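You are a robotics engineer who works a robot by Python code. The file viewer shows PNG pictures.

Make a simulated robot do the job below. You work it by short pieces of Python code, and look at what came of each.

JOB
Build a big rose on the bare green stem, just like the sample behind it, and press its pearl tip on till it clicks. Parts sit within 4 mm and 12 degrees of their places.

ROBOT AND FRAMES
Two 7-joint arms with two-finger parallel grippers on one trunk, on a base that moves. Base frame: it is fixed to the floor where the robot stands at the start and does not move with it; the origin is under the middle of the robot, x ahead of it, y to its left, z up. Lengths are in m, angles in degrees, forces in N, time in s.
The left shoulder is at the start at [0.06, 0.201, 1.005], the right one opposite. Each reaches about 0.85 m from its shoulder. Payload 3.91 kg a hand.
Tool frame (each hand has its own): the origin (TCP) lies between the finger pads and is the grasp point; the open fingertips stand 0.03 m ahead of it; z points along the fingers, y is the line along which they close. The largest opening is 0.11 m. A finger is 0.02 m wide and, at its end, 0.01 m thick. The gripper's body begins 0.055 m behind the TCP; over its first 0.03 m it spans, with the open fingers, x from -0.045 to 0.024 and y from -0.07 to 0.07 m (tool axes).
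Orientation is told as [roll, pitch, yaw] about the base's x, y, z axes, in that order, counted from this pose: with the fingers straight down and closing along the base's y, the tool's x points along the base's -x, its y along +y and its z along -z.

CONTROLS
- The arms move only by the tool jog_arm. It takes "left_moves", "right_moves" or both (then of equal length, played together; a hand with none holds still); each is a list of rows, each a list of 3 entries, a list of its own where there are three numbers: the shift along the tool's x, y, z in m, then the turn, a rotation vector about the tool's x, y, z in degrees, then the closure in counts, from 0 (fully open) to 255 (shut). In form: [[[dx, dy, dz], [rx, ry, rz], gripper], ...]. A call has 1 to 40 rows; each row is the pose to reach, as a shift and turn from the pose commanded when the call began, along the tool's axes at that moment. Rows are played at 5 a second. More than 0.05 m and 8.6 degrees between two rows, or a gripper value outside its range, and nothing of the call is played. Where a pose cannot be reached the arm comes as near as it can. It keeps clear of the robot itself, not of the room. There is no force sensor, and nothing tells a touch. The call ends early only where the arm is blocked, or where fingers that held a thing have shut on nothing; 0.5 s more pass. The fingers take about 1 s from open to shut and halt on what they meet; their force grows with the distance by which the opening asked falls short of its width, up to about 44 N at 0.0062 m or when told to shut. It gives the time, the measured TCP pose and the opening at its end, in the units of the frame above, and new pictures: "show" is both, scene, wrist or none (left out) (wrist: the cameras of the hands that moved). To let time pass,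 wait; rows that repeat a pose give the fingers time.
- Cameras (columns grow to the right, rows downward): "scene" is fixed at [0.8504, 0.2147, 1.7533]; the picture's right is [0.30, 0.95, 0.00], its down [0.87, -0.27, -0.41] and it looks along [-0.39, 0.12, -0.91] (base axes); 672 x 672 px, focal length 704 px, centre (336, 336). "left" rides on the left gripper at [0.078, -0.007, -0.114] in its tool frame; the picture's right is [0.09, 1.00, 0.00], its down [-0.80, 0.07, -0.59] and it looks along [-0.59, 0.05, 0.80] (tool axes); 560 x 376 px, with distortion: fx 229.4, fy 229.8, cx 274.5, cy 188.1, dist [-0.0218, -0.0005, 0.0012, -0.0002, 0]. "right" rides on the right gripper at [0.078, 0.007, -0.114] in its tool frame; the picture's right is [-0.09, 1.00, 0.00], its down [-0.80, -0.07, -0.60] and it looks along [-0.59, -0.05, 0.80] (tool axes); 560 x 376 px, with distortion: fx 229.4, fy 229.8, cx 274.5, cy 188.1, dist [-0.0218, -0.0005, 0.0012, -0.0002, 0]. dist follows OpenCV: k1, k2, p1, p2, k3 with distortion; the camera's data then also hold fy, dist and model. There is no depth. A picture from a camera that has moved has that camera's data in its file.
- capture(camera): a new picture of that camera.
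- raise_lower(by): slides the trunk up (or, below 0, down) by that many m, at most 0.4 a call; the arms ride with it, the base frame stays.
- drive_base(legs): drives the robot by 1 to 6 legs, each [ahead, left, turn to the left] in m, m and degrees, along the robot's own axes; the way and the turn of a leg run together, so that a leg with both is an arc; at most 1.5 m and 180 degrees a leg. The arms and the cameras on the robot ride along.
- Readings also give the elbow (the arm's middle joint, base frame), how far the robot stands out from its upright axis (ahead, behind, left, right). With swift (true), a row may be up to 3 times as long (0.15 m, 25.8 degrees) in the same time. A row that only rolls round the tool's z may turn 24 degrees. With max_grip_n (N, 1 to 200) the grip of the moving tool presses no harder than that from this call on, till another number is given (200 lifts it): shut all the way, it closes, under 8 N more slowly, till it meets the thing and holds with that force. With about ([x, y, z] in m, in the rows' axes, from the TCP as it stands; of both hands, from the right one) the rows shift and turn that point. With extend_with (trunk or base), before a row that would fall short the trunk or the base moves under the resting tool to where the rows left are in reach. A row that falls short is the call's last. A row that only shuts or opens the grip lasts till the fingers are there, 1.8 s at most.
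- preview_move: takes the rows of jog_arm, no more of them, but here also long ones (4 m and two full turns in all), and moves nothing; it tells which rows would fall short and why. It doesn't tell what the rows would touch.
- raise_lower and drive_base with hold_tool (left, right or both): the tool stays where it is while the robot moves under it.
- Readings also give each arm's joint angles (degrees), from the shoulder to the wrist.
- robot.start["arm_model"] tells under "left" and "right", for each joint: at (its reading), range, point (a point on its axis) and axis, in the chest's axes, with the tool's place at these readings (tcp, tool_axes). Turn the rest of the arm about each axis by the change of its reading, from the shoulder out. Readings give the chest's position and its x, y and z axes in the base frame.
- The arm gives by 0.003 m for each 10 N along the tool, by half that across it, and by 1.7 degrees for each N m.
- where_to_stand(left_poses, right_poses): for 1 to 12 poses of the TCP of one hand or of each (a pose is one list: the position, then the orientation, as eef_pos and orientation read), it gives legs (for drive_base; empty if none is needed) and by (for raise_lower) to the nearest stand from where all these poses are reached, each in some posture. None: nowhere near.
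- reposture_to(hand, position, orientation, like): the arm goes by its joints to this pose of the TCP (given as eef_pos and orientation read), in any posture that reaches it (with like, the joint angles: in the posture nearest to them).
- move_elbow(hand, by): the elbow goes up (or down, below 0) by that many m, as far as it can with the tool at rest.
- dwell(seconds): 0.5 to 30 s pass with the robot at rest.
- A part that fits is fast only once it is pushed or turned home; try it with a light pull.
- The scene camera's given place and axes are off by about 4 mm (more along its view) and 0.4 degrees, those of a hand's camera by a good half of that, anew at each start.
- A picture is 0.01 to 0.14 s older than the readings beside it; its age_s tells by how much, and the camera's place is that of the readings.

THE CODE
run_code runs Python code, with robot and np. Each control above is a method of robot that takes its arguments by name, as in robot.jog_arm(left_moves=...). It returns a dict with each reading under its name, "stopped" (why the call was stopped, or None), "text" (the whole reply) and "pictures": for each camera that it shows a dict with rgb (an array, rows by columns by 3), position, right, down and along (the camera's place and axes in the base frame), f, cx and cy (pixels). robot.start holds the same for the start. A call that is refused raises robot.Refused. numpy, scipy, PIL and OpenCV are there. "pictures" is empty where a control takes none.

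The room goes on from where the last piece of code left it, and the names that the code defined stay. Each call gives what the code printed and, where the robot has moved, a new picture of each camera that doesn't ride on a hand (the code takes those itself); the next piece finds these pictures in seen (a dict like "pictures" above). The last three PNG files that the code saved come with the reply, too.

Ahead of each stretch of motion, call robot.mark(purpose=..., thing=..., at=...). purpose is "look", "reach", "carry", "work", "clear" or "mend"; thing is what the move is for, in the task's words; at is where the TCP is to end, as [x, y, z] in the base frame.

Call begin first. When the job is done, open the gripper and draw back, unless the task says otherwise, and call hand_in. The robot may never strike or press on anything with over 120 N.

Request:
begin()

```text
The code runs in /workdir/runs/start0.
time_s: 0.0
left_eef_pos: [0.2448, 0.3736, 1.1245]
left_orientation: [0.0, 0.0, 0.0]
left_gripper_width: 0.1098
left_joint angles: [13.0, -20.5, -1.1, 101.5, -19.9, 93.7, -16.2]
left_elbow: [-0.055, 0.2865, 1.3103]
right_eef_pos: [0.3757, 0.036, 1.0958]
right_orientation: [0.1, 0.1, 0.0]
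right_gripper_width: 0.1102
right_joint angles: [-50.8, 27.8, -7.1, 81.3, -11.0, 85.3, 46.3]
right_elbow: [0.1602, -0.1879, 1.3254]
trunk travel left (down, up): [-0.449, 0.141]
robot x, y, heading: [0.0031, 0.0013, -0.2]
stands out: [0.428, 0.287, 0.443, 0.298]
chest position: [0.0013, 0.0009, 1.0033]
chest axes: [[1.0, 0.0, -0.0009], [0.0, 1.0, -0.0008], [0.0009, 0.0008, 1.0]]
at 0 s; pictures: scene
```

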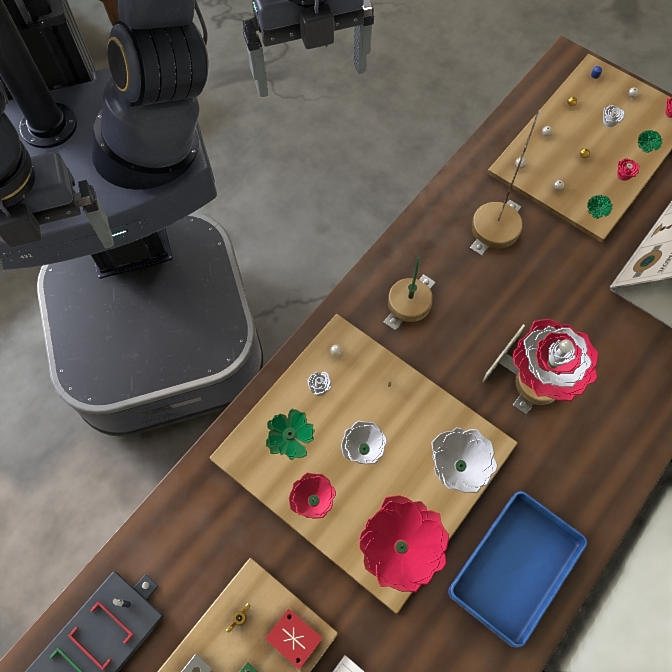

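```python
import cv2, json
from PIL import Image
s=robot.start
print(s.keys())
print({k:v for k,v in s.items() if k not in('pictures','text')})
sc=s['pictures']['scene']
print({k:v for k,v in sc.items() if k!='rgb'})
def crop(p,x0,y0,x1,y1,k,name):
    a=p['rgb'] if isinstance(p,dict) else p
    im=cv2.resize(a[y0:y1,x0:x1],None,fx=k,fy=k,interpolation=cv2.INTER_CUBIC)
    Image.fromarray(im).save(name)
crop(sc,200,240,620,630,3,'a.png')
L=robot.capture(camera='left');R=robot.capture(camera='right')
print(L.keys()); print(L['text'])
l=L['pictures']['left'];r=R['pictures']['right']
print({k:v for k,v in l.items() if k!='rgb'})
crop(l,0,0,560,376,2,'l.png');crop(r,0,0,560,376,2,'r.png')
```

```text
dict_keys(['stopped', 'text', 'time_s', 'left_eef_pos', 'left_orientation', 'left_gripper_width', 'left_joint angles', 'left_elbow', 'right_eef_pos', 'right_orientation', 'right_gripper_width', 'right_joint angles', 'right_elbow', 'trunk travel left (down, up)', 'robot x, y, heading', 'stands out', 'chest position', 'chest axes', 'pictures', 'arm_model'])
{'stopped': None, 'time_s': 0.0, 'left_eef_pos': [0.2448, 0.3736, 1.1245], 'left_orientation': [0.0, 0.0, 0.0], 'left_gripper_width': 0.1098, 'left_joint angles': [13.0, -20.5, -1.1, 101.5, -19.9, 93.7, -16.2], 'left_elbow': [-0.055, 0.2865, 1.3103], 'right_eef_pos': [0.3757, 0.036, 1.0958], 'right_orientation': [0.1, 0.1, 0.0], 'right_gripper_width': 0.1102, 'right_joint angles': [-50.8, 27.8, -7.1, 81.3, -11.0, 85.3, 46.3], 'right_elbow': [0.1602, -0.1879, 1.3254], 'trunk travel left (down, up)': [-0.449, 0.141], 'robot x, y, heading': [0.0031, 0.0013, -0.2], 'stands out': [0.428, 0.287, 0.443, 0.298], 'chest position': [0.0013, 0.0009, 1.0033], 'chest axes': [[1.0, 0.0, -0.0009], [0.0, 1.0, -0.0008], [0.0009, 0.0008, 1.0]],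 'arm_model': {'left': {'at': [12.99, -20.52, -1.08, 101.5, -19.86, 93.72, -16.24], 'range': [[-129.0, 129.0], [-84.0, 118.0], [-147.0, 147.0], [2.0, 152.0], [-164.0, 164.0], [-115.0, 115.0], [-172.0, 172.0]], 'point': [[0.0593, 0.1455, -0.1508], [0.0591, 0.2006, 0.0004], [0.0244, 0.2255, 0.0924], [-0.0566, 0.2838, 0.3069], [0.0391, 0.3117, 0.3135], [0.2423, 0.3709, 0.3275], [0.2424, 0.371, 0.2575]], 'axis': [[-0.0008, 0.3421, 0.9397], [-0.2245, 0.9156, -0.3335], [0.3423, -0.2463, -0.9067], [-0.2417, 0.9095, -0.3383], [-0.958, -0.2791, -0.066], [-0.2798, 0.9601, 0.0006], [-0.0009, -0.0009, 1.0]], 'slides': [False, False, False, False, False, False, False], 'tcp': [0.2425, 0.3711, 0.1225], 'tool_axes': [[-1.0, -0.0001, -0.0009], [-0.0001, 1.0, 0.0009], [0.0009, 0.0009, -1.0]]}, 'right': {'at': [-50.78, 27.79, -7.1, 81.32, -10.98, 85.32, 46.34], 'range': [[-129.0, 129.0], [-84.0, 118.0], [-147.0, 147.0], [2.0, 152.0], [-164.0, 164.0], [-115.0, 115.0], [-172.0, 172.0]], 'point': [[0.0593, -0.1469, -0.151], [0.0591, -0.2023, 0.0001], [0.089, -0.1987, 0.097], [0.1585, -0.1904, 0.323], [0.2272, -0.1184, 0.3149], [0.3731, 0.0347, 0.2979], [0.3732, 0.0348, 0.2279]], 'axis': [[0.0008, 0.3437, -0.9391], [-0.775, 0.5937, 0.2166], [0.2939, 0.0351, 0.9552], [-0.6999, 0.6885, 0.19], [0.6879, 0.7214, -0.0803], [-0.7237, 0.6901, 0.0002], [0.0008, 0.001, -1.0]], 'slides': [False, False, False, False, False, False, False], 'tcp': [0.3733, 0.0349, 0.0929], 'tool_axes': [[-1.0, -0.0004, -0.0008], [-0.0004, 1.0, 0.001], [0.0008, 0.001, -1.0]]}}}
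{'position': array([0.8504, 0.2147, 1.7533]), 'right': array([0.2995, 0.9541, 0.    ]), 'down': array([ 0.8718, -0.2737, -0.4063]), 'along': array([-0.3876,  0.1217, -0.9138]), 'f': 703.9, 'cx': 336.0, 'cy': 336.0, 'age_s': 0.103}
dict_keys(['stopped', 'text', 'taken', 'pictures'])
taken
{'position': array([0.1668, 0.3676, 1.239 ]), 'right': array([-0.0892,  0.996 , -0.001 ]), 'down': array([0.8016, 0.0724, 0.5935]), 'along': array([ 0.5911,  0.0521, -0.8048]), 'f': 229.4, 'cx': 274.5, 'cy': 188.1, 'fy': 229.8, 'dist': array([-0.0218, -0.0005,  0.0012, -0.0002,  0.    ]), 'model': 'radial', 'age_s': 0.096}
at 0 s; pictures: a.png, l.png, r.png
```

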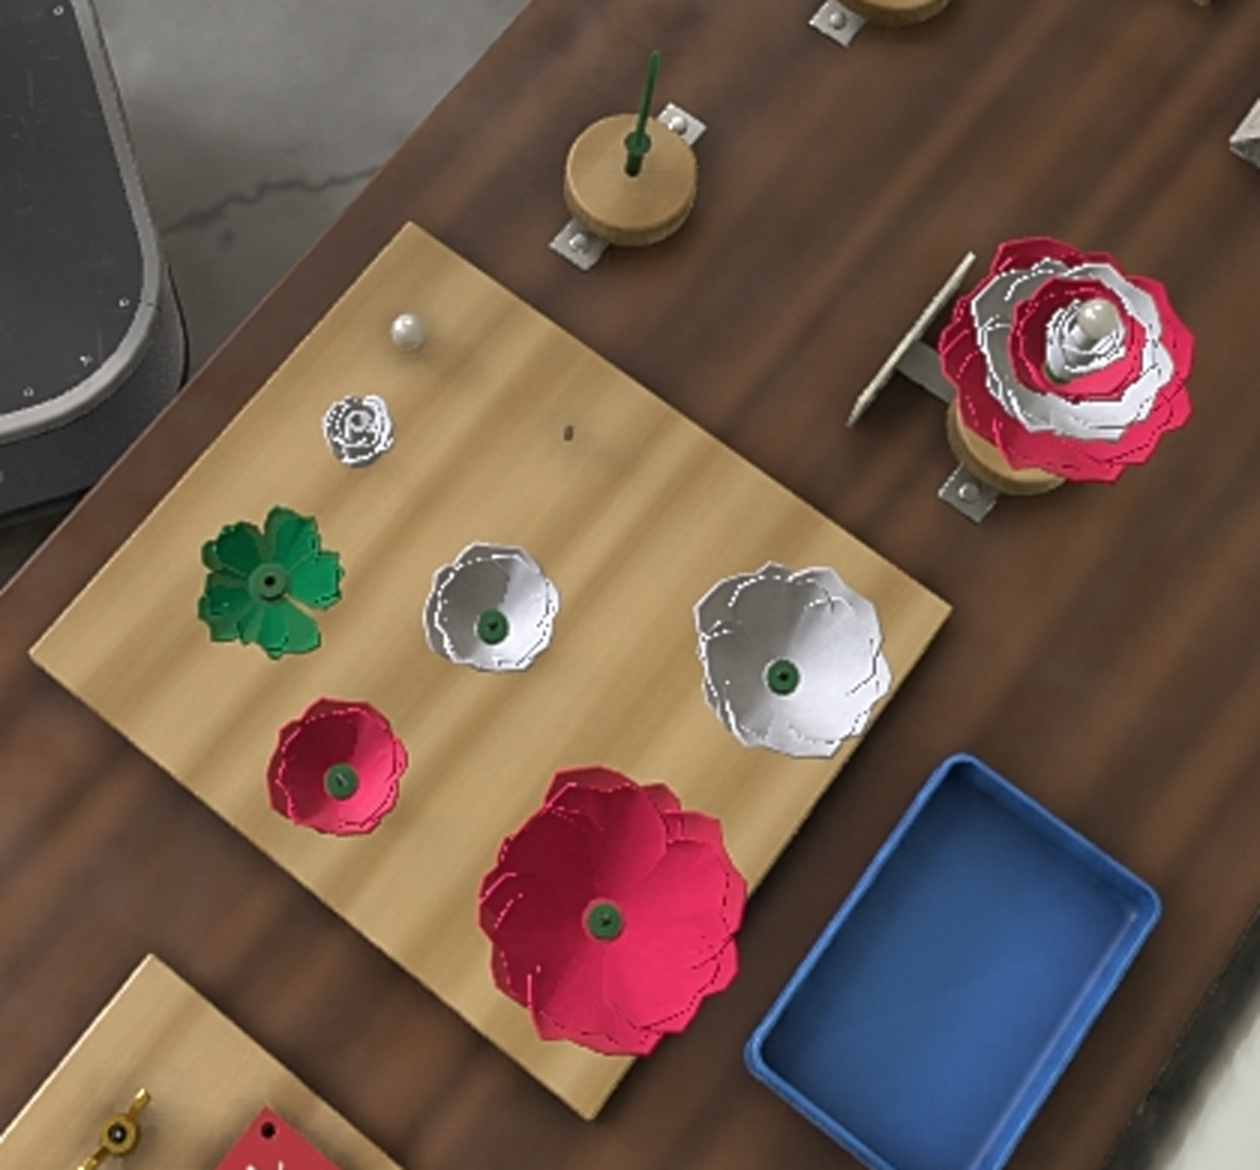

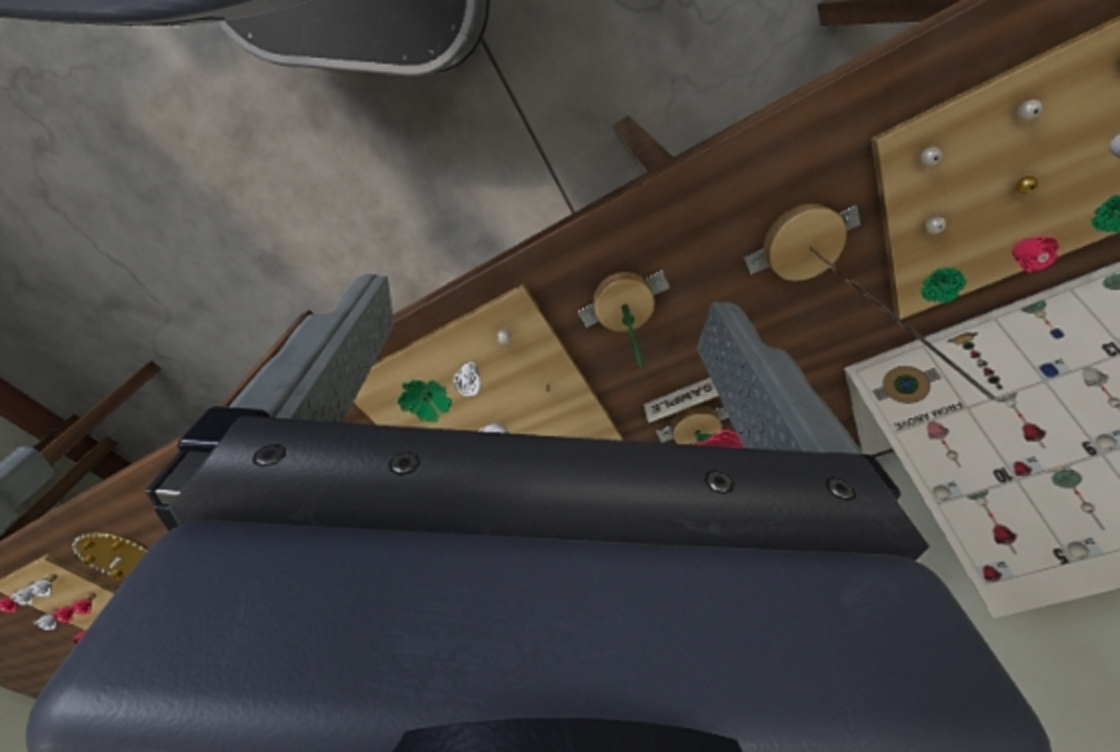

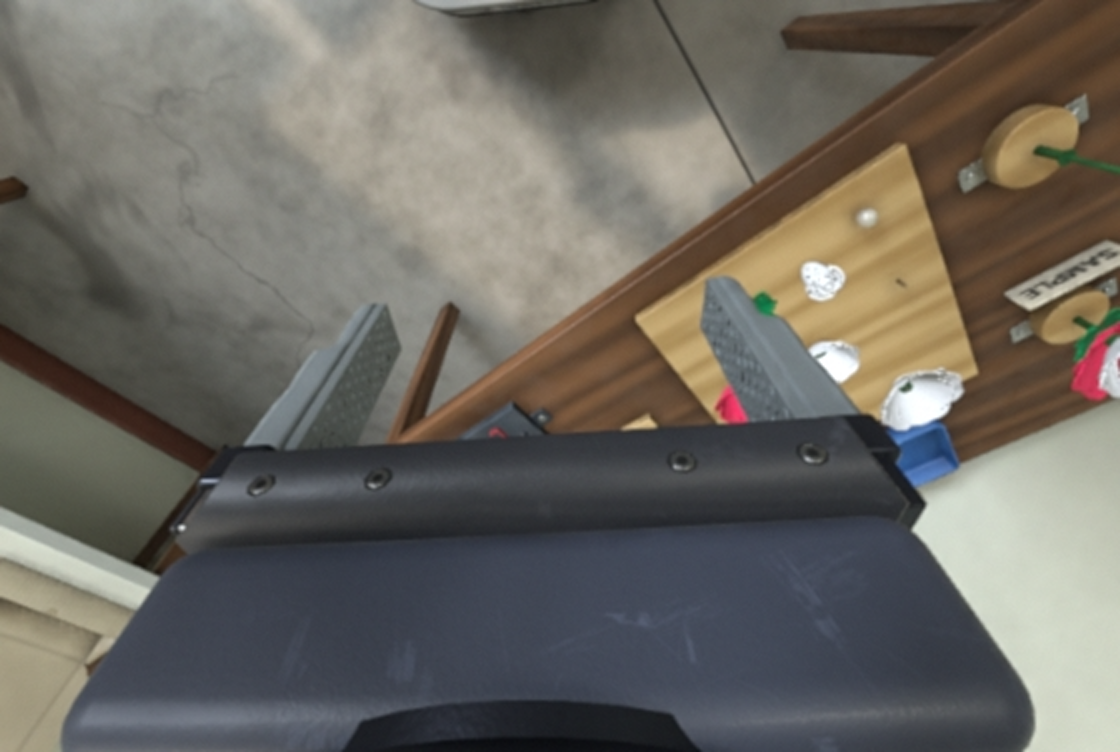

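```python
import time
def cap(cam,n=1):
    ps=[robot.capture(camera=cam)['pictures'][cam] for i in range(n)]
    p=dict(ps[-1]); p['rgb']=np.clip(np.mean([q['rgb'].astype(float) for q in ps],0)+.5,0,255).astype(np.uint8)
    return p
t=time.time()
S0=cap('scene',6);L0=cap('left',4);R0=cap('right',4)
print(time.time()-t)
def crop(p,x0,y0,x1,y1,k,name,grid=10,marks=None,gamma=1.0):
    a=p['rgb'] if isinstance(p,dict) else p
    x0,y0,x1,y1=[int(v) for v in (x0,y0,x1,y1)]
    x0=max(x0,0);y0=max(y0,0);x1=min(x1,a.shape[1]);y1=min(y1,a.shape[0])
    sub=a[y0:y1,x0:x1]
    if gamma!=1.0: sub=(255*(sub/255.)**gamma).astype(np.uint8)
    im=cv2.resize(sub,None,fx=k,fy=k,interpolation=cv2.INTER_CUBIC)
    if grid:
        for x in range((x0//grid+1)*grid,x1,grid):
            X=int((x-x0+.5)*k); cv2.line(im,(X,0),(X,8),(255,255,0),1); cv2.putText(im,str(x),(X-12,20),0,.38,(255,255,0),1)
        for y in range((y0//grid+1)*grid,y1,grid):
            Y=int((y-y0+.5)*k); cv2.line(im,(0,Y),(8,Y),(255,255,0),1); cv2.putText(im,str(y),(10,Y+4),0,.38,(255,255,0),1)
    if marks is not None:
        for m in marks:
            cv2.circle(im,(int(round((m[0]-x0+.5)*k)),int(round((m[1]-y0+.5)*k))),2,(0,255,255) if len(m)<3 else m[2],-1)
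    if name: Image.fromarray(im).save(name)
    return im
crop(S0,480,300,610,420,9,'a.png')
crop(S0,250,330,410,530,6,'b.png')
crop(S0,375,245,445,335,12,'c.png')
```

```text
4.384370565414429
at 0 s; pictures: a.png, b.png, c.png
```

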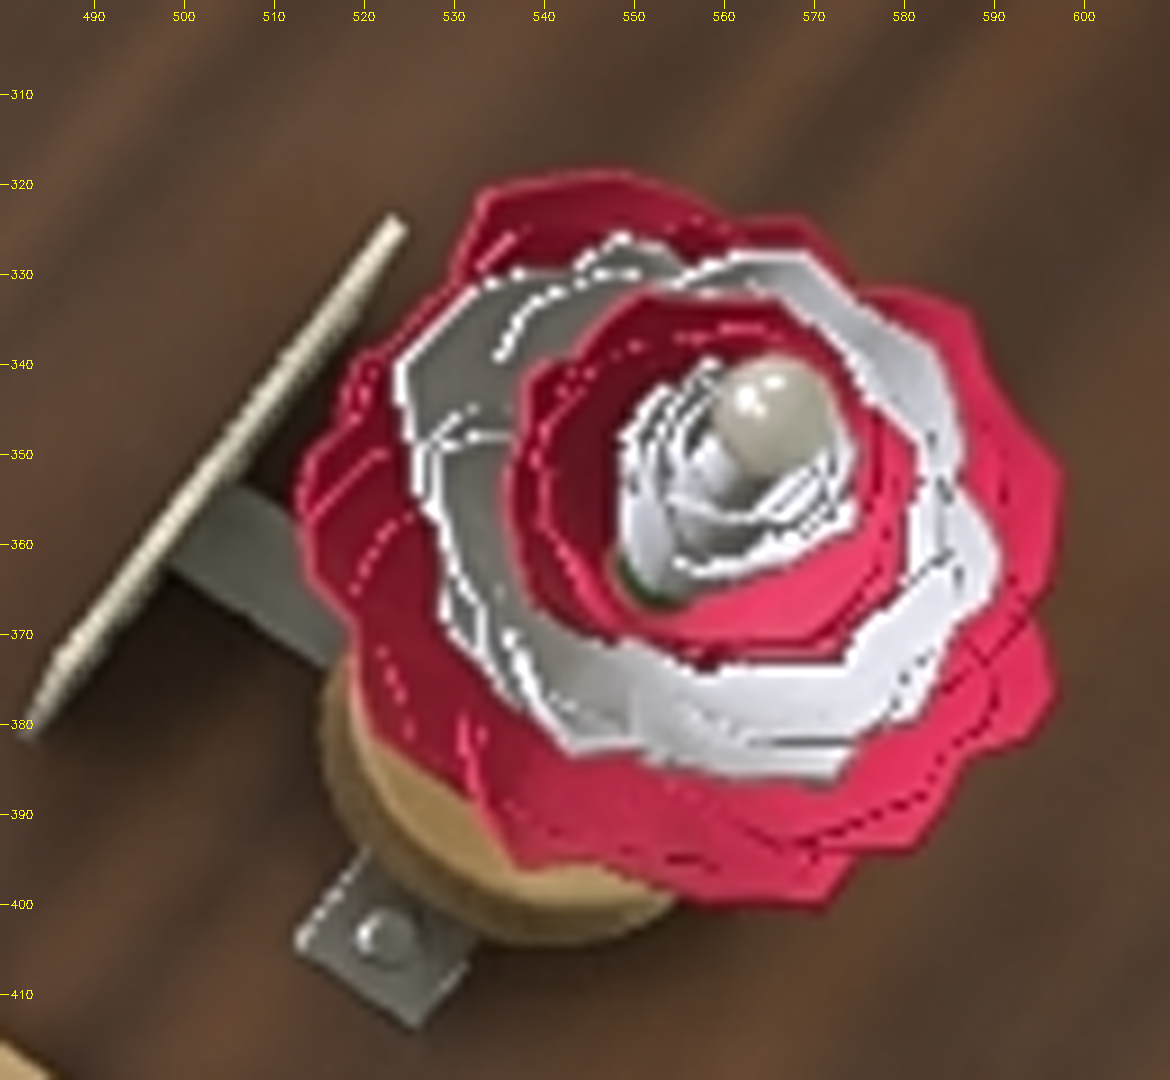

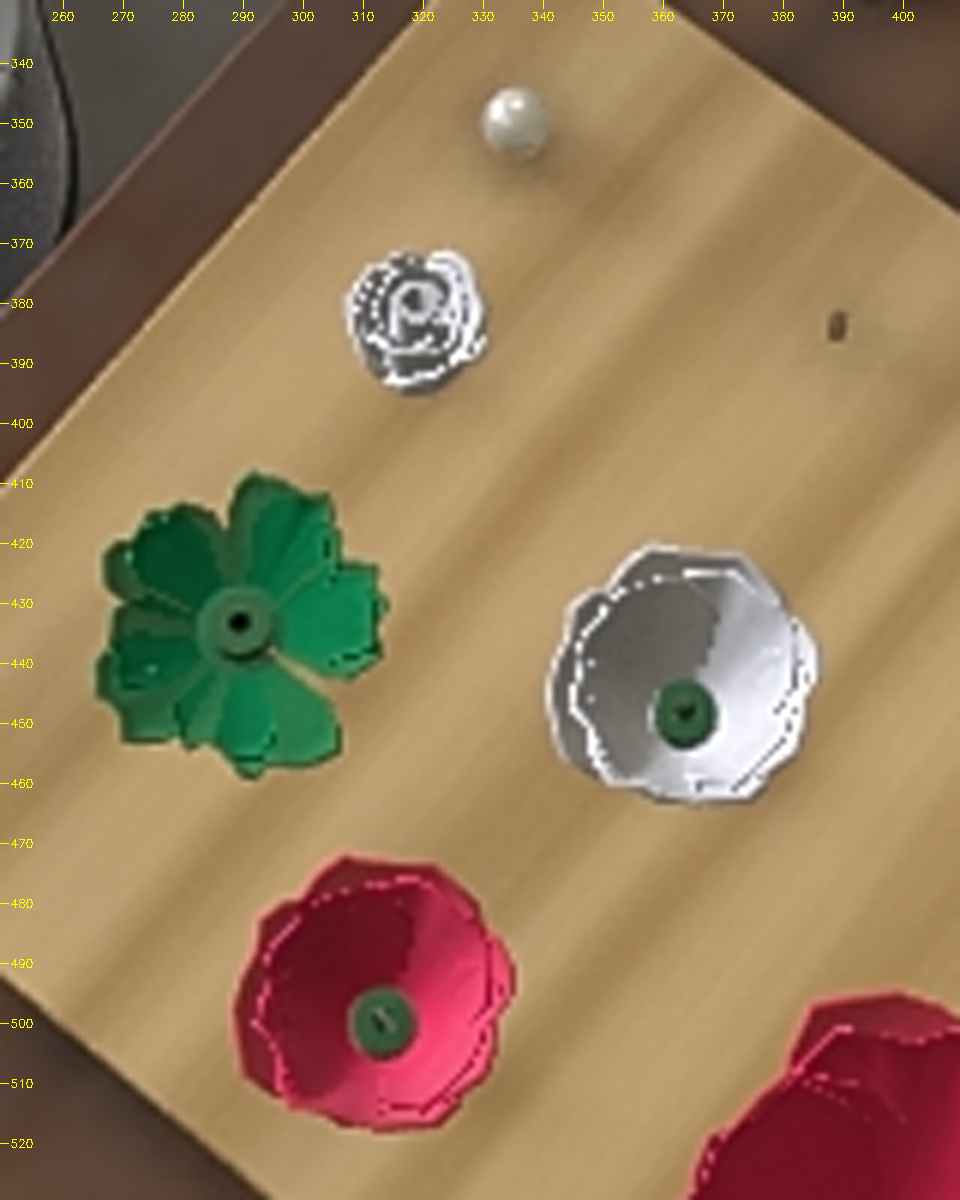

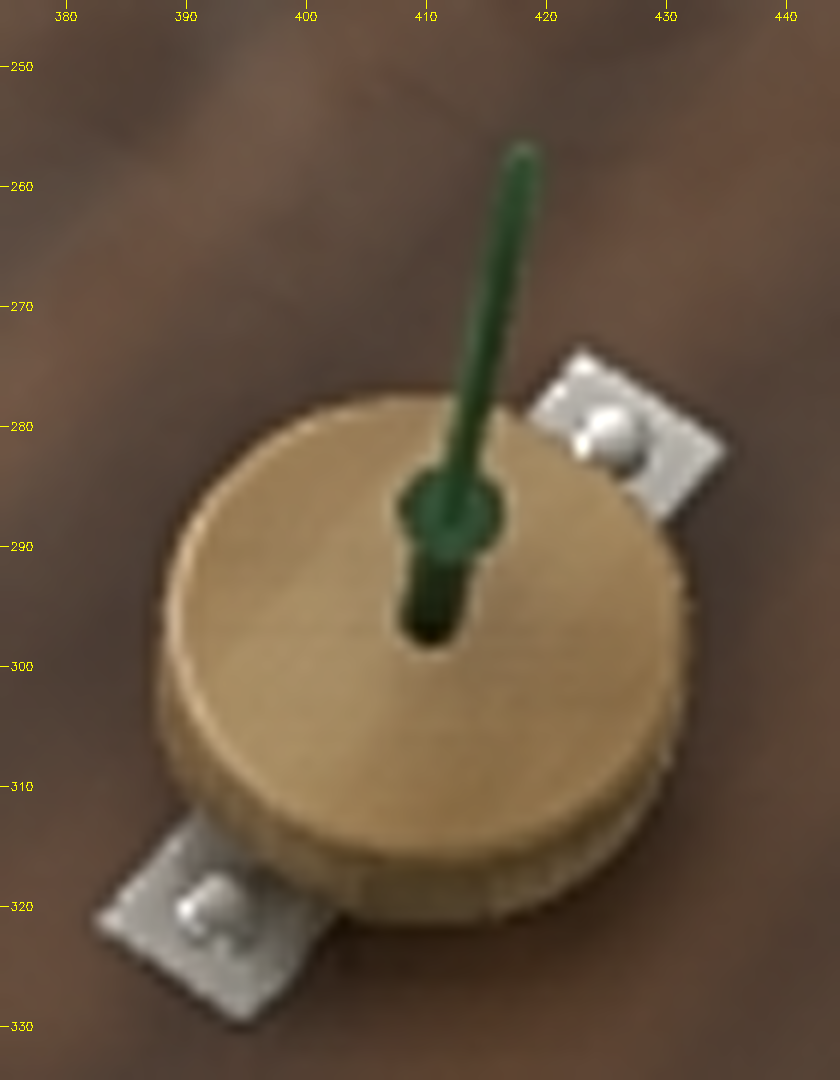

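```python
crop(L0,180,120,380,230,6,'a.png')
crop(R0,400,30,560,230,6,'b.png')
crop(S0,345,415,510,605,6,'c.png')
```

```text
at 0 s; pictures: a.png, b.png, c.png
```

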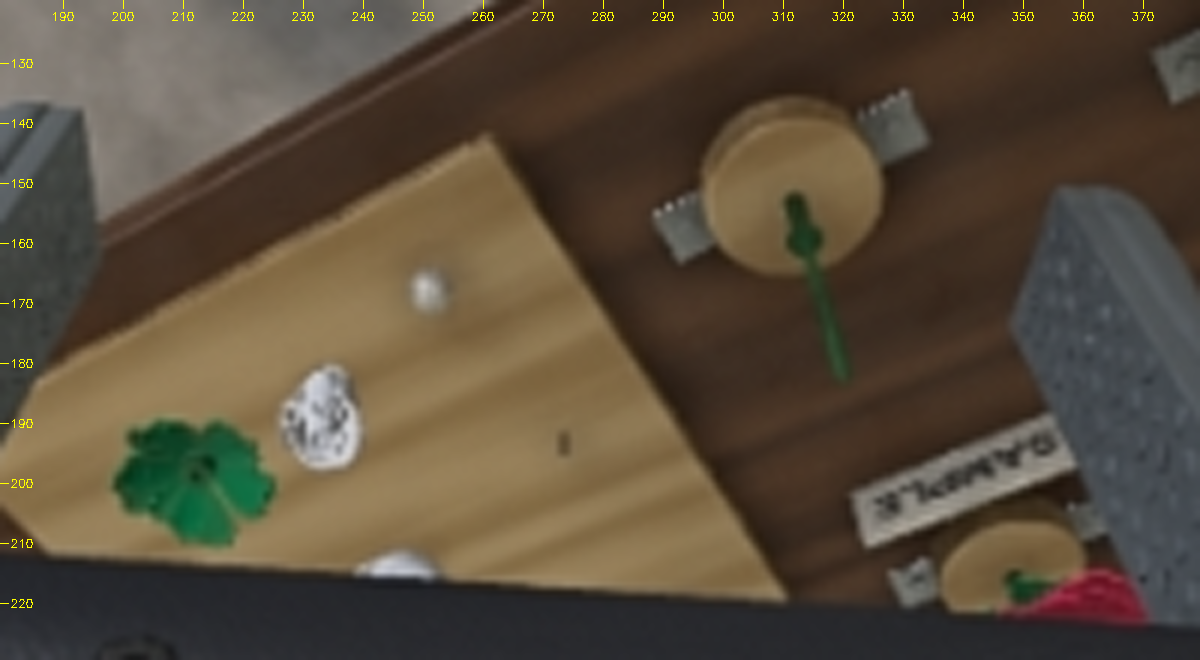

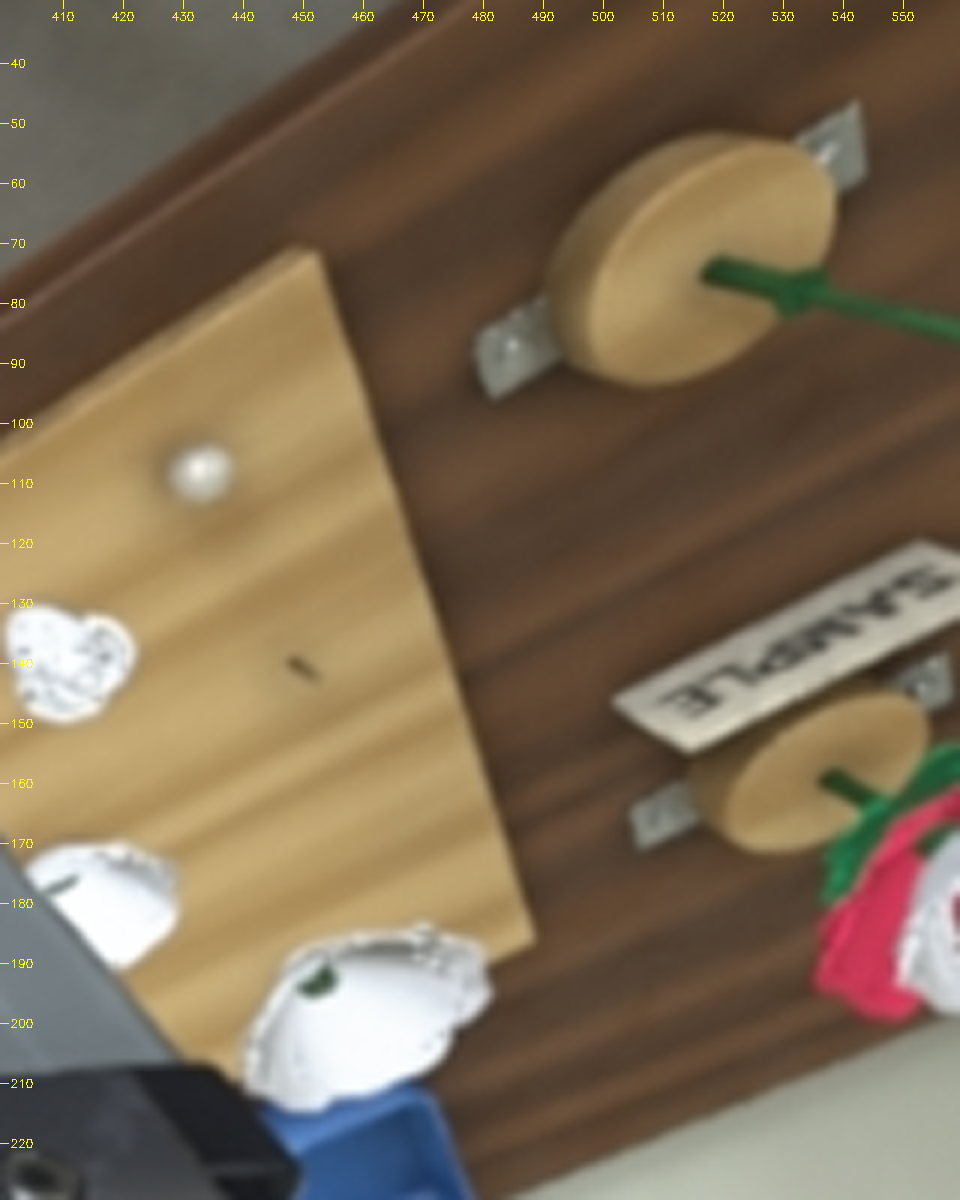

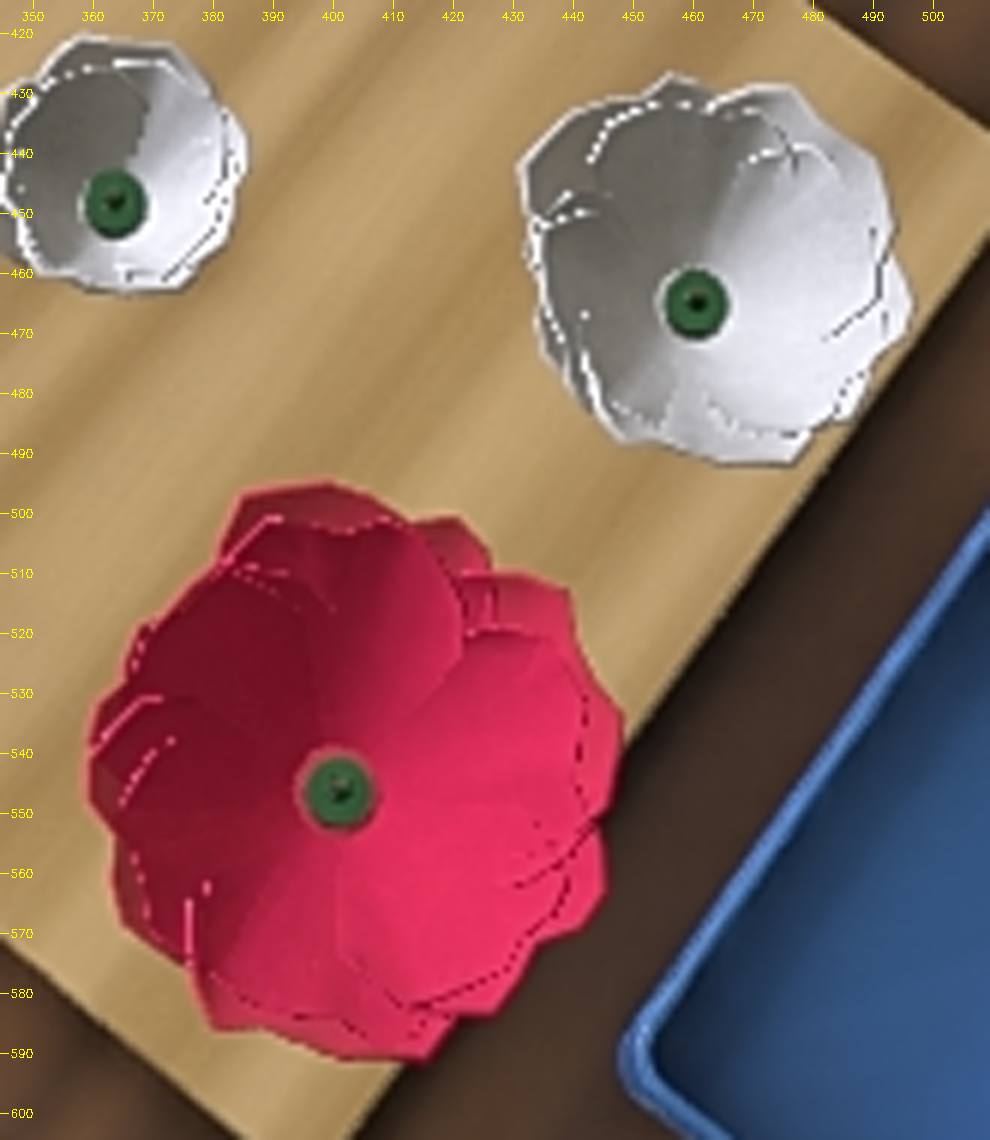

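```python
from scipy.spatial.transform import Rotation as Rot
from scipy.optimize import least_squares
np.set_printoptions(precision=4,suppress=True,linewidth=150)
def KD(p):
    K=np.array([[p['f'],0,p['cx']],[0,p.get('fy',p['f']),p['cy']],[0,0,1.]]); return K,np.array(p.get('dist',np.zeros(5)),float)
def CR(p):
    M=np.stack([p['right'],p['down'],p['along']],1); U,_,V=np.linalg.svd(M); return U@V
def ray(p,uv):
    K,D=KD(p); n=cv2.undistortPoints(np.array([[uv]],float),K,D)[0,0]
    d=CR(p)@np.array([n[0],n[1],1]); return np.array(p['position'],float),d/np.linalg.norm(d)
def proj(p,X):
    X=np.atleast_2d(np.array(X,float)); K,D=KD(p); c=(X-p['position'])@CR(p)
    return cv2.projectPoints(c,np.zeros(3),np.zeros(3),K,D)[0][:,0].squeeze()
def tri(*obs):
    A=np.zeros((3,3));b=np.zeros(3)
    for p,uv in obs:
        o,d=ray(p,uv);M=np.eye(3)-np.outer(d,d);A+=M;b+=M@o
    X=np.linalg.solve(A,b)
    return X,[np.round(proj(p,X)-uv,1).tolist() for p,uv in obs]
def onz(p,uv,z):
    o,d=ray(p,uv);return o+d*(z-o[2])/d[2]
print('pearl',tri((S0,(335.5,349.7)),(L0,(251,167.8)),(R0,(433,108.3))))
print('corner',tri((S0,(336.3,314)),(L0,(260.8,143)),(R0,(452.5,71.8))))
print('stem base',tri((S0,(410.3,296.5)),(L0,(311.8,153)),(R0,(518.3,74.3))))
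print('collar',tri((S0,(412,287.2)),(L0,(313.5,159.3)),(R0,(533,78.5))))
print('tip',tri((S0,(418,257.3)),(L0,(320,182.5))))
print('screw',tri((S0,(392.3,320.3)),(L0,(293.5,157.5)),(R0,(485.2,87.5))))
print('peg top',tri((S0,(389.2,382.3)),(L0,(273.5,195.3)),(R0,(452.3,142.7))))
print('peg bot',tri((S0,(388.8,385.5)),(L0,(273.5,191.7)),(R0,(448,139.3))))
print('calyx',tri((S0,(289.3,433)),(L0,(212.5,198))))
print('corner2',tri((S0,(517,442.5)),(R0,(488.8,186.3))))
print('white hub',tri((S0,(460.6,465)),(R0,(452,192))))
```

```text
pearl (array([0.4566, 0.3368, 0.7716]), [[-0.5, 0.9], [-0.0, 0.4], [0.8, -0.9]])
corner (array([0.3952, 0.3572, 0.7627]), [[-0.6, 0.6], [0.3, 0.7], [0.5, -1.2]])
stem base (array([0.4054, 0.4749, 0.7704]), [[-0.9, 1.3], [0.3, 0.5], [1.3, -1.2]])
collar (array([0.4054, 0.4746, 0.8009]), [[-0.9, 1.5], [0.3, 0.8], [1.6, -1.8]])
tip (array([0.403 , 0.475 , 0.8899]), [[-1.1, 0.5], [0.9, 0.2]])
screw (array([0.4292, 0.4373, 0.7547]), [[-1.2, 1.4], [0.4, 0.5], [1.3, -1.1]])
peg top (array([0.5314, 0.3969, 0.7755]), [[-0.2, 0.6], [-0.1, 0.3], [0.5, -0.7]])
peg bot (array([0.5311, 0.3971, 0.7604]), [[-0.4, 0.7], [0.0, 0.2], [0.6, -0.6]])
calyx (array([0.5589, 0.2369, 0.7686]), [[0.9, -0.0], [-0.5, -0.1]])
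corner2 (array([0.6689, 0.5456, 0.7601]), [[-0.3, 0.5], [0.4, -0.1]])
white hub (array([0.6758, 0.4547, 0.7643]), [[-0.3, 0.4], [0.3, -0.1]])
at 0 s; pictures: none, as the robot has not moved
```

```python
e1=onz(S0,(0,661),.75);e2=onz(S0,(561,37),.75)
d=e2-e1; TH=np.degrees(np.arctan2(d[1],d[0]))-90; print(e1,e2,TH)
RT=Rot.from_euler('z',TH,degrees=True).as_matrix()
def tb(X): return RT.T@np.array(X)
def bt(X): return RT@np.array(X)
print('edge',tb(e1),tb(e2))
print('legs',tb(onz(R0,(225,154),0)),tb(onz(R0,(394,18),0)),tb(onz(L0,(312,62),0)),tb(onz(L0,(77,184),0)),tb(onz(L0,(412,8),0)))
print('wire',tb(tri((S0,(499,221)),(L0,(405.5,124)))[0]),tb(tri((S0,(538,110)),(L0,(498,199)))[0]))
for n,uv in dict(calyx=(289.3,433),sred=(313.2,499.6),swhite=(363.6,448.4),white=(460.6,465),red=(401,546.5)).items():
    X=onz(S0,uv,.766);print(n,X,tb(X))
print('bud',tri((S0,(319,383)),(L0,(233,190)),(R0,(411,140))))
print('sample',tri((L0,(349,217)),(R0,(537.5,159))))
for uv in [(37,290),(60,395),(100,415),(240,385),(257,340),(215,225)]: print('base',onz(S0,uv,.3))
AM=s['arm_model']
def fk(h,q,full=False):
    m=AM[h];Rr=np.eye(3);t=np.zeros(3);pts=[]
    for i in range(7):
        a=np.array(m['axis'][i]);a/=np.linalg.norm(a);p=np.array(m['point'][i])
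        pts.append(Rr@p+t)
        Ri=Rot.from_rotvec(a*np.radians(q[i]-m['at'][i])).as_matrix()
        t=t+Rr@(p-Ri@p);Rr=Rr@Ri
    T=Rr@np.array(m['tcp'])+t;A=Rr@np.array(m['tool_axes']).T
    return (T,A,pts) if full else (T,A)
R00=np.diag([-1.,1,-1])
def o2R(o): return Rot.from_euler('xyz',o,degrees=True).as_matrix()@R00
def R2o(Rm): return Rot.from_matrix(Rm@R00).as_euler('xyz',degrees=True)
def ik(h,P,Rm,stand,q0=None):
    x,y,hd,z=stand;Rc=Rot.from_euler('z',hd,degrees=True).as_matrix()
    Pc=Rc.T@(P-np.array([x,y,z]));Rm=Rc.T@Rm
    rg=np.array(AM[h]['range']);q0=np.array(AM[h]['at'] if q0 is None else q0,float)
    def f(q):
        T,A=fk(h,q);return np.r_[(T-Pc)*1000,Rot.from_matrix(A@Rm.T).as_rotvec()*200,(q-q0)*.01]
    r=least_squares(f,np.clip(q0,rg[:,0]+3.1,rg[:,1]-3.1),bounds=(rg[:,0]+3,rg[:,1]-3))
    pts=fk(h,r.x,True)[2]
    return np.round(r.x),round(np.linalg.norm(r.fun[:6]),1),np.round(Rc@pts[3]+[x,y,z],2)
```

```text
[ 0.7337 -0.2044  0.75  ] [-0.046   0.9496  0.75  ] 34.0441192085198
edge [ 0.4935 -0.5802  0.75  ] [0.4935 0.8126 0.75  ]
legs [ 0.587  -0.7627  0.    ] [0.5845 0.278  0.    ] [0.5718 0.2899 0.    ] [ 0.4689 -1.3792  0.    ] [0.5845 0.7553 0.    ]
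wire [0.6333 0.3703 0.7714] [0.6293 0.3699 1.0272]
calyx [0.5578 0.2358 0.766 ] [ 0.5942 -0.117   0.766 ]
sred [0.6597 0.2413 0.766 ] [ 0.6818 -0.1694  0.766 ]
swhite [0.6116 0.3311 0.766 ] [ 0.6922 -0.068   0.766 ]
white [0.6757 0.4549 0.766 ] [ 0.8146 -0.0014  0.766 ]
red [0.7558 0.3367 0.766 ] [ 0.8147 -0.1441  0.766 ]
bud (array([0.5084, 0.2963, 0.7953]), [[0.0, 0.5], [-0.2, 0.3], [0.4, -0.7]])
sample (array([0.5939, 0.616 , 0.7676]), [[-0.0, -0.2], [0.1, 0.2]])
base [-0.0863 -0.2205  0.3   ]
base [ 0.188  -0.2075  0.3   ]
base [ 0.2593 -0.1321  0.3   ]
base [0.283  0.1723 0.3   ]
base [0.19   0.2354 0.3   ]
base [-0.1358  0.2161  0.3   ]
at 0 s; pictures: none, as the robot has not moved
```

```python
STEM=np.array([.405,.475,.89]);print(tb(STEM))
def Rt(yaw,pitch=0,roll=0): return o2R([roll,pitch,yaw+TH])
def watcher(az,dist,pitch,zc):
    Rm=Rt(az+180,pitch)
    c=tb(STEM)+dist*np.array([np.cos(np.radians(az)),np.sin(np.radians(az)),0]);c[2]=zc
    return bt(c)-Rm@np.array([.078,-.007,-.114]),Rm
for (u0,v0,hd,z) in [(.15,.10,15,1.003),(.14,.08,25,1.003),(.15,.15,15,1.003)]:
    c=bt([u0,v0,0]);st=(c[0],c[1],hd+TH,z);print('stand',st)
    for n,P in dict(stemtop=(.6015,.167,.96),stemlow=(.6015,.167,.83),pearl=(.567,.023,.797),calyx=(.594,-.117,.793),sred=(.682,-.169,.81),white=(.815,0,.82),whiteup=(.815,0,.92),red=(.815,-.144,.81)).items():
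        print(n,ik('right',bt(P),Rt(30),st))
    for az in (130,145):
        P,Rm=watcher(az,.25,-65,.885);print('watch',az,tb(P),ik('left',P,Rm,st))
```

```text
[0.6015 0.1669 0.89  ]
stand (np.float64(0.06830789834118015), np.float64(0.16683534105282072), np.float64(49.0441192085198), 1.003)
stemtop (array([-32.,  34.,  -8.,  92., -16.,  64.,  18.]), np.float64(0.0), array([0.37, 0.2 , 1.3 ]))
stemlow (array([-26.,  46.,  -6.,  99., -20.,  44.,  22.]), np.float64(0.0), array([0.39, 0.26, 1.26]))
pearl (array([-13.,  36., -12., 120., -29.,  29.,  14.]), np.float64(0.0), array([0.43, 0.19, 1.28]))
calyx (array([ 10.,  29., -13., 118., -27.,  29., -13.]), np.float64(0.0), array([0.46, 0.12, 1.27]))
sred (array([ 18.,  34., -10.,  97., -19.,  42., -27.]), np.float64(0.0), array([0.49, 0.12, 1.25]))
white (array([  3.,  57.,  -6.,  60., -17.,  62., -13.]), np.float64(0.0), array([0.5 , 0.24, 1.17]))
whiteup (array([ -1.,  50.,  -7.,  56., -15.,  74., -14.]), np.float64(0.0), array([0.48, 0.23, 1.21]))
red (array([ 17.,  52.,  -6.,  61., -16.,  60., -28.]), np.float64(0.0), array([0.54, 0.18, 1.17]))
watch 130 [0.5338 0.2585 0.9075] (array([  -2.,   30.,   -8.,  130.,   98.,   45., -163.]), np.float64(0.0), array([-0.  ,  0.53,  1.28]))
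watch 145 [0.5124 0.2378 0.9075] (array([ 17.,  32.,  24., 143., -33., -37., -25.]), np.float64(0.0), array([-0.04,  0.57,  1.25]))
stand (np.float64(0.07121845335384203), np.float64(0.1446648951953674), np.float64(59.0441192085198), 1.003)
stemtop (array([-28.,  29., -12.,  96., -15.,  63.,  20.]), np.float64(0.0), array([0.37, 0.2 , 1.31]))
stemlow (array([-21.,  42., -10., 103., -19.,  42.,  23.]), np.float64(0.0), array([0.39, 0.27, 1.27]))
pearl (array([ -8.,  32., -16., 124., -28.,  26.,  15.]), np.float64(0.0), array([0.43, 0.2 , 1.28]))
calyx (array([ 17.,  25., -16., 122., -24.,  26., -15.]), np.float64(0.0), array([0.47, 0.13, 1.28]))
sred (array([ 25.,  29., -14., 101., -15.,  39., -31.]), np.float64(0.0), array([0.49, 0.13, 1.26]))
white (array([ 10.,  50.,  -9.,  67., -15.,  58., -13.]), np.float64(0.0), array([0.51, 0.25, 1.19]))
whiteup (array([  6.,  43., -11.,  63., -13.,  71., -15.]), np.float64(0.0), array([0.48, 0.23, 1.23]))
red (array([ 25.,  46.,  -9.,  68., -13.,  57., -29.]), np.float64(0.0), array([0.54, 0.19, 1.19]))
watch 130 [0.5338 0.2585 0.9075] (array([ 43.,  60.,  62., 120., -35.,   9., -50.]), np.float64(0.0), array([-0.17,  0.61,  1.09]))
watch 145 [0.5124 0.2378 0.9075] (array([ 16.,  39.,  31., 133., -37., -27., -24.]), np.float64(0.0), array([-0.09,  0.55,  1.23]))
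stand (np.float64(0.040316342458403084), np.float64(0.20826567775506546), np.float64(49.0441192085198), 1.003)
stemtop (array([-29.,  28., -10.,  98., -16.,  62.,  14.]), np.float64(0.0), array([0.35, 0.21, 1.31]))
stemlow (array([-21.,  42.,  -8., 105., -22.,  41.,  18.]), np.float64(0.0), array([0.38, 0.27, 1.27]))
pearl (array([ -6.,  32., -13., 123., -30.,  27.,   7.]), np.float64(0.0), array([0.41, 0.2 , 1.28]))
calyx (array([ 18.,  27., -13., 116., -24.,  30., -23.]), np.float64(0.0), array([0.44, 0.13, 1.27]))
sred (array([ 24.,  34., -10.,  94., -17.,  44., -36.]), np.float64(0.0), array([0.47, 0.14, 1.24]))
white (array([  7.,  54.,  -6.,  62., -17.,  61., -18.]), np.float64(0.0), array([0.49, 0.26, 1.18]))
whiteup (array([  3.,  47.,  -8.,  58., -15.,  73., -19.]), np.float64(0.0), array([0.46, 0.25, 1.22]))
red (array([ 22.,  52.,  -6.,  59., -15.,  62., -34.]), np.float64(0.0), array([0.52, 0.2 , 1.16]))
watch 130 [0.5338 0.2585 0.9075] (array([ 34.,  43.,  45., 133., -48., -16., -25.]), np.float64(0.0), array([-0.1 ,  0.66,  1.19]))
watch 145 [0.5124 0.2378 0.9075] (array([ -1.,  36.,  18., 143., -18., -45., -28.]), np.float64(0.0), array([-0.01,  0.59,  1.26]))
at 0 s; pictures: none, as the robot has not moved
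```

```python
def show(r):
    print('stopped',r['stopped'],'t',r['time_s'])
    for h in('left','right'):
        print(h,tb(r[h+'_eef_pos']),np.array(r[h+'_orientation'])-[0,0,TH],r[h+'_gripper_width'],r[h+'_joint angles'])
    print(r['robot x, y, heading'],r['chest position'])
robot.mark(purpose='reach',thing='rose parts on the board and the green stem',at=[0.243,0.478,1.096])
last=robot.drive_base(legs=[[0.133,0.099,57]])
show(last)
S1=cap('scene',4);L1=cap('left',4);R1=cap('right',4)
crop(R1,0,0,560,260,2.5,'r.png',grid=50);crop(L1,0,0,560,260,2.5,'l.png',grid=50)
```

```text
stopped None t 3.0
left [0.2112 0.5232 1.1265] [-0.1     0.1    23.5559] 0.1098 [13.0, -20.5, -1.1, 101.5, -19.8, 93.7, -16.2]
right [0.4659 0.2689 1.0969] [-0.2     0.1    23.6559] 0.1102 [-50.8, 27.8, -7.1, 81.2, -11.0, 85.5, 46.3]
[0.0642, 0.1442, 57.5] [0.0667, 0.1462, 1.0042]
at 3 s; pictures: scene, r.png, l.png
```

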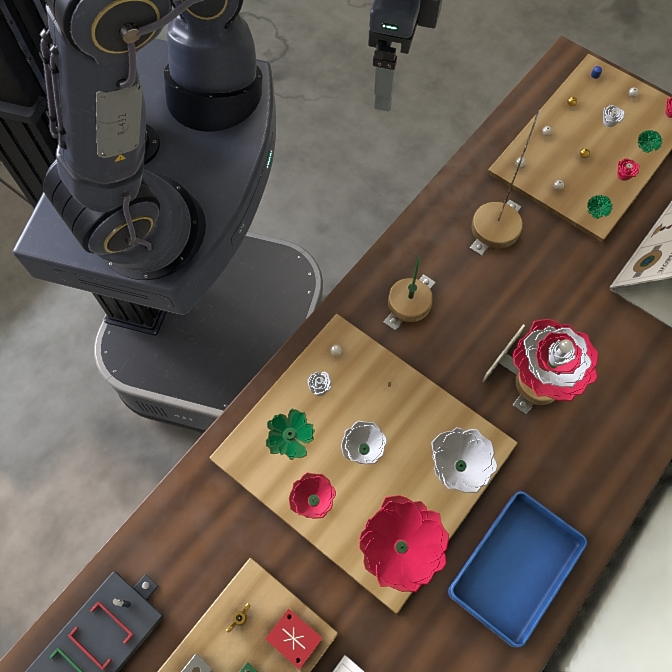

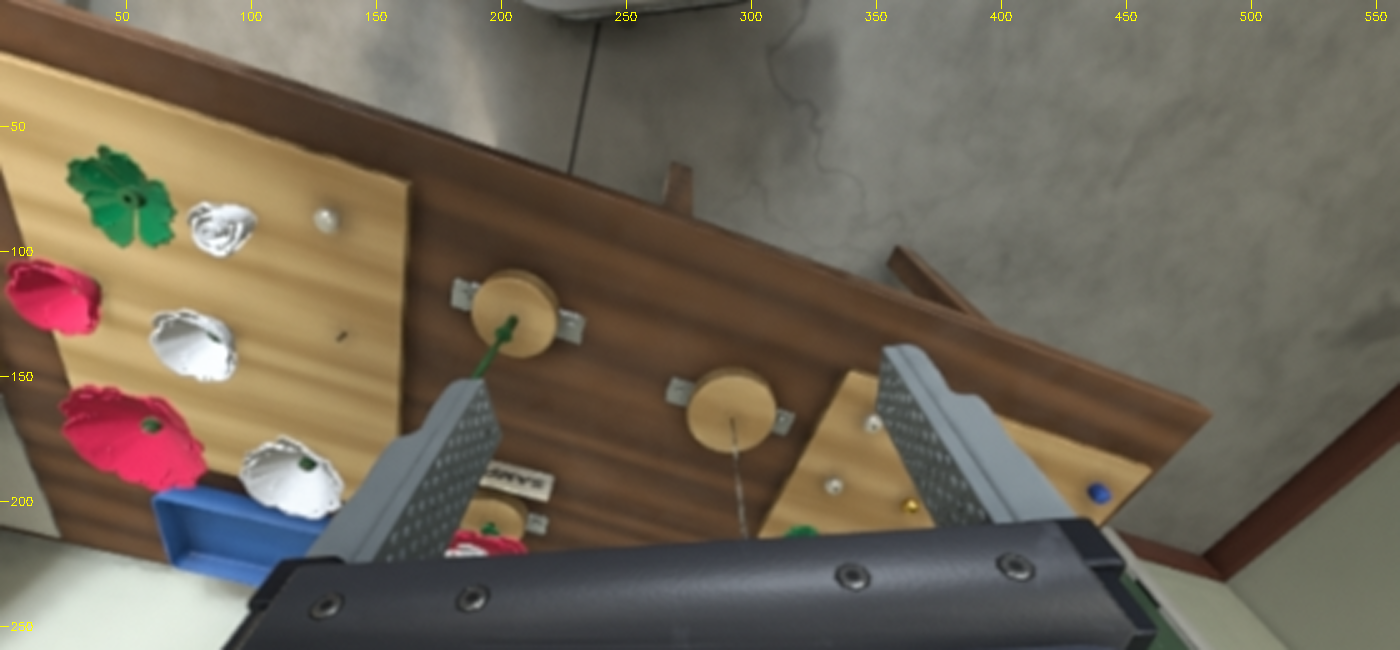

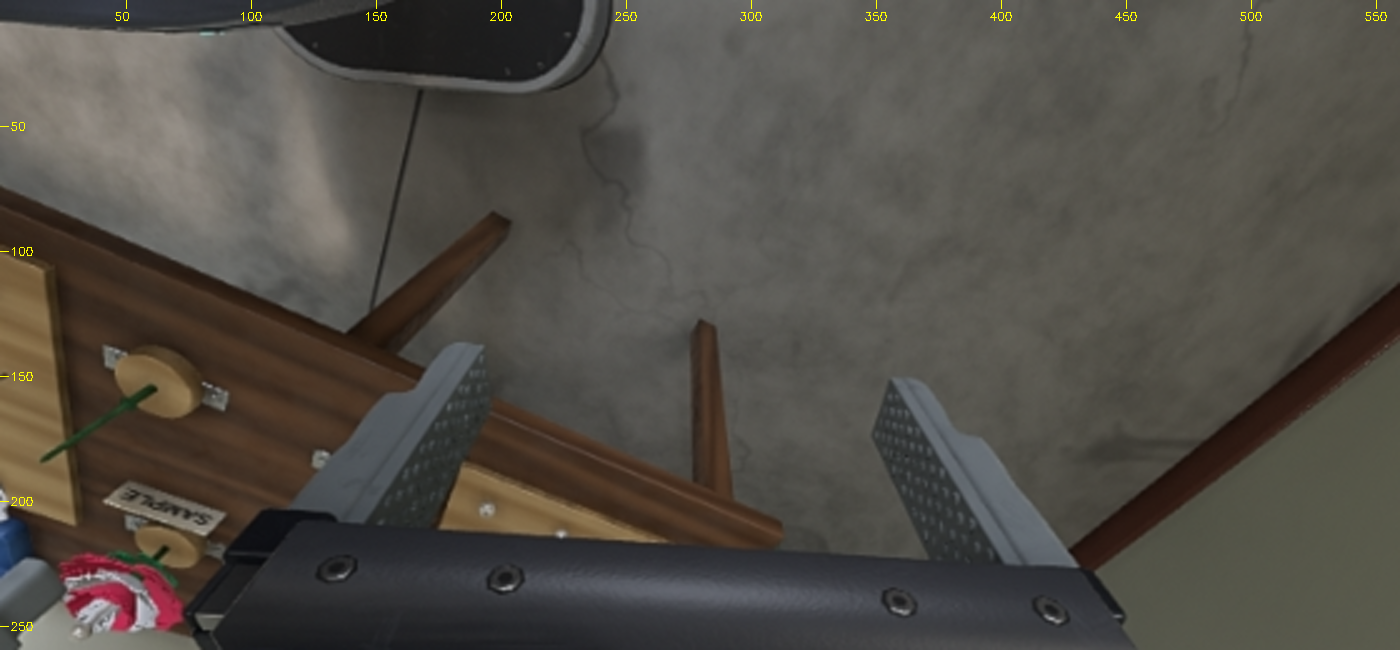

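```python
from scipy.spatial.transform import Slerp
CMD={h:[np.array(last[h+'_eef_pos']),o2R(last[h+'_orientation']),0] for h in('left','right')}
def w2c(w): return float(np.clip(255*(1-w/0.11),0,255))
def plan(h,wps,n=None,step=.04,rstep=7.,blend=.03):
    # wps: list of (pos base, R or None, grip or None); corners are rounded, speed eased
    P0,R0_,g0=CMD[h];Ps=[P0];Rs=[R0_];gs=[g0]
    for P,Rm,g in wps:
        Ps.append(np.array(P,float));Rs.append(Rs[-1] if Rm is None else Rm);gs.append(gs[-1] if g is None else g)
    seg=[max(np.linalg.norm(Ps[i+1]-Ps[i])/step,np.degrees(Rot.from_matrix(Rs[i].T@Rs[i+1]).magnitude())/rstep,1e-3) for i in range(len(wps))]
    T=np.r_[0,np.cumsum(seg)];sl=Slerp(T,Rot.from_matrix(Rs));Ps=np.array(Ps)
    if n is None: n=max(1,int(np.ceil(T[-1]*1.2)))
    x=np.arange(1,n+1)/n; ts=T[-1]*(x-.2*np.sin(2*np.pi*x)/(2*np.pi))
    pos=lambda t:np.stack([np.interp(t,T,Ps[:,k]) for k in range(3)],-1)
    rows=[]
    for t in ts:
        t=min(t,T[-1]);w=min(blend/step,t,T[-1]-t)
        P=pos(np.linspace(t-w,t+w,21)).mean(0);Rm=sl(t).as_matrix()
        rows.append([(R0_.T@(P-P0)).tolist(),np.degrees(Rot.from_matrix(R0_.T@Rm).as_rotvec()).tolist(),float(np.interp(t,T,gs))])
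    return rows,[Ps[-1],Rs[-1],gs[-1]]
LOG=[]
def go(right=None,left=None,n=None,step=.04,rstep=7.,blend=.03,prev=False,**kw):
    global last
    W={h:w for h,w in(('right',right),('left',left)) if w}
    if n is None: n=max(len(plan(h,w,None,step,rstep,blend)[0]) for h,w in W.items())
    pl={h:plan(h,w,n,step,rstep,blend) for h,w in W.items()}
    args={h+'_moves':pl[h][0] for h in pl}
    if prev:
        print(n,robot.preview_move(**args)['text']);return
    last=robot.jog_arm(**args,**kw)
    for h in pl: CMD[h]=pl[h][1]
    LOG.append(last)
    print('rows',n,'stopped',last['stopped'],'t',last['time_s'],'chest',last['chest position'])
    if last['stopped']: print(last['text'])
    for h in pl:
        print(h,'at',tb(last[h+'_eef_pos']),'err mm',1000*tb(np.array(last[h+'_eef_pos'])-CMD[h][0]),'ori',np.array(last[h+'_orientation'])-[0,0,TH],'w',last[h+'_gripper_width'],last[h+'_joint angles'])
    return last
PW,RW=watcher(140,.26,-72,.885);print(tb(PW))
go(right=[(bt([.56,-.03,.99]),Rt(30),None),(bt([.594,-.117,.885]),Rt(30),None)],left=[(PW,RW,None)],prev=True)
crop(S0,260,400,320,465,14,'a.png')
crop(R1,0,50,150,215,7,'b.png')
crop(L1,0,130,110,265,8,'c.png')
```

```text
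[0.5084 0.2542 0.924 ]
16 every row is in reach
at 3 s; pictures: scene, a.png, b.png, c.png
```

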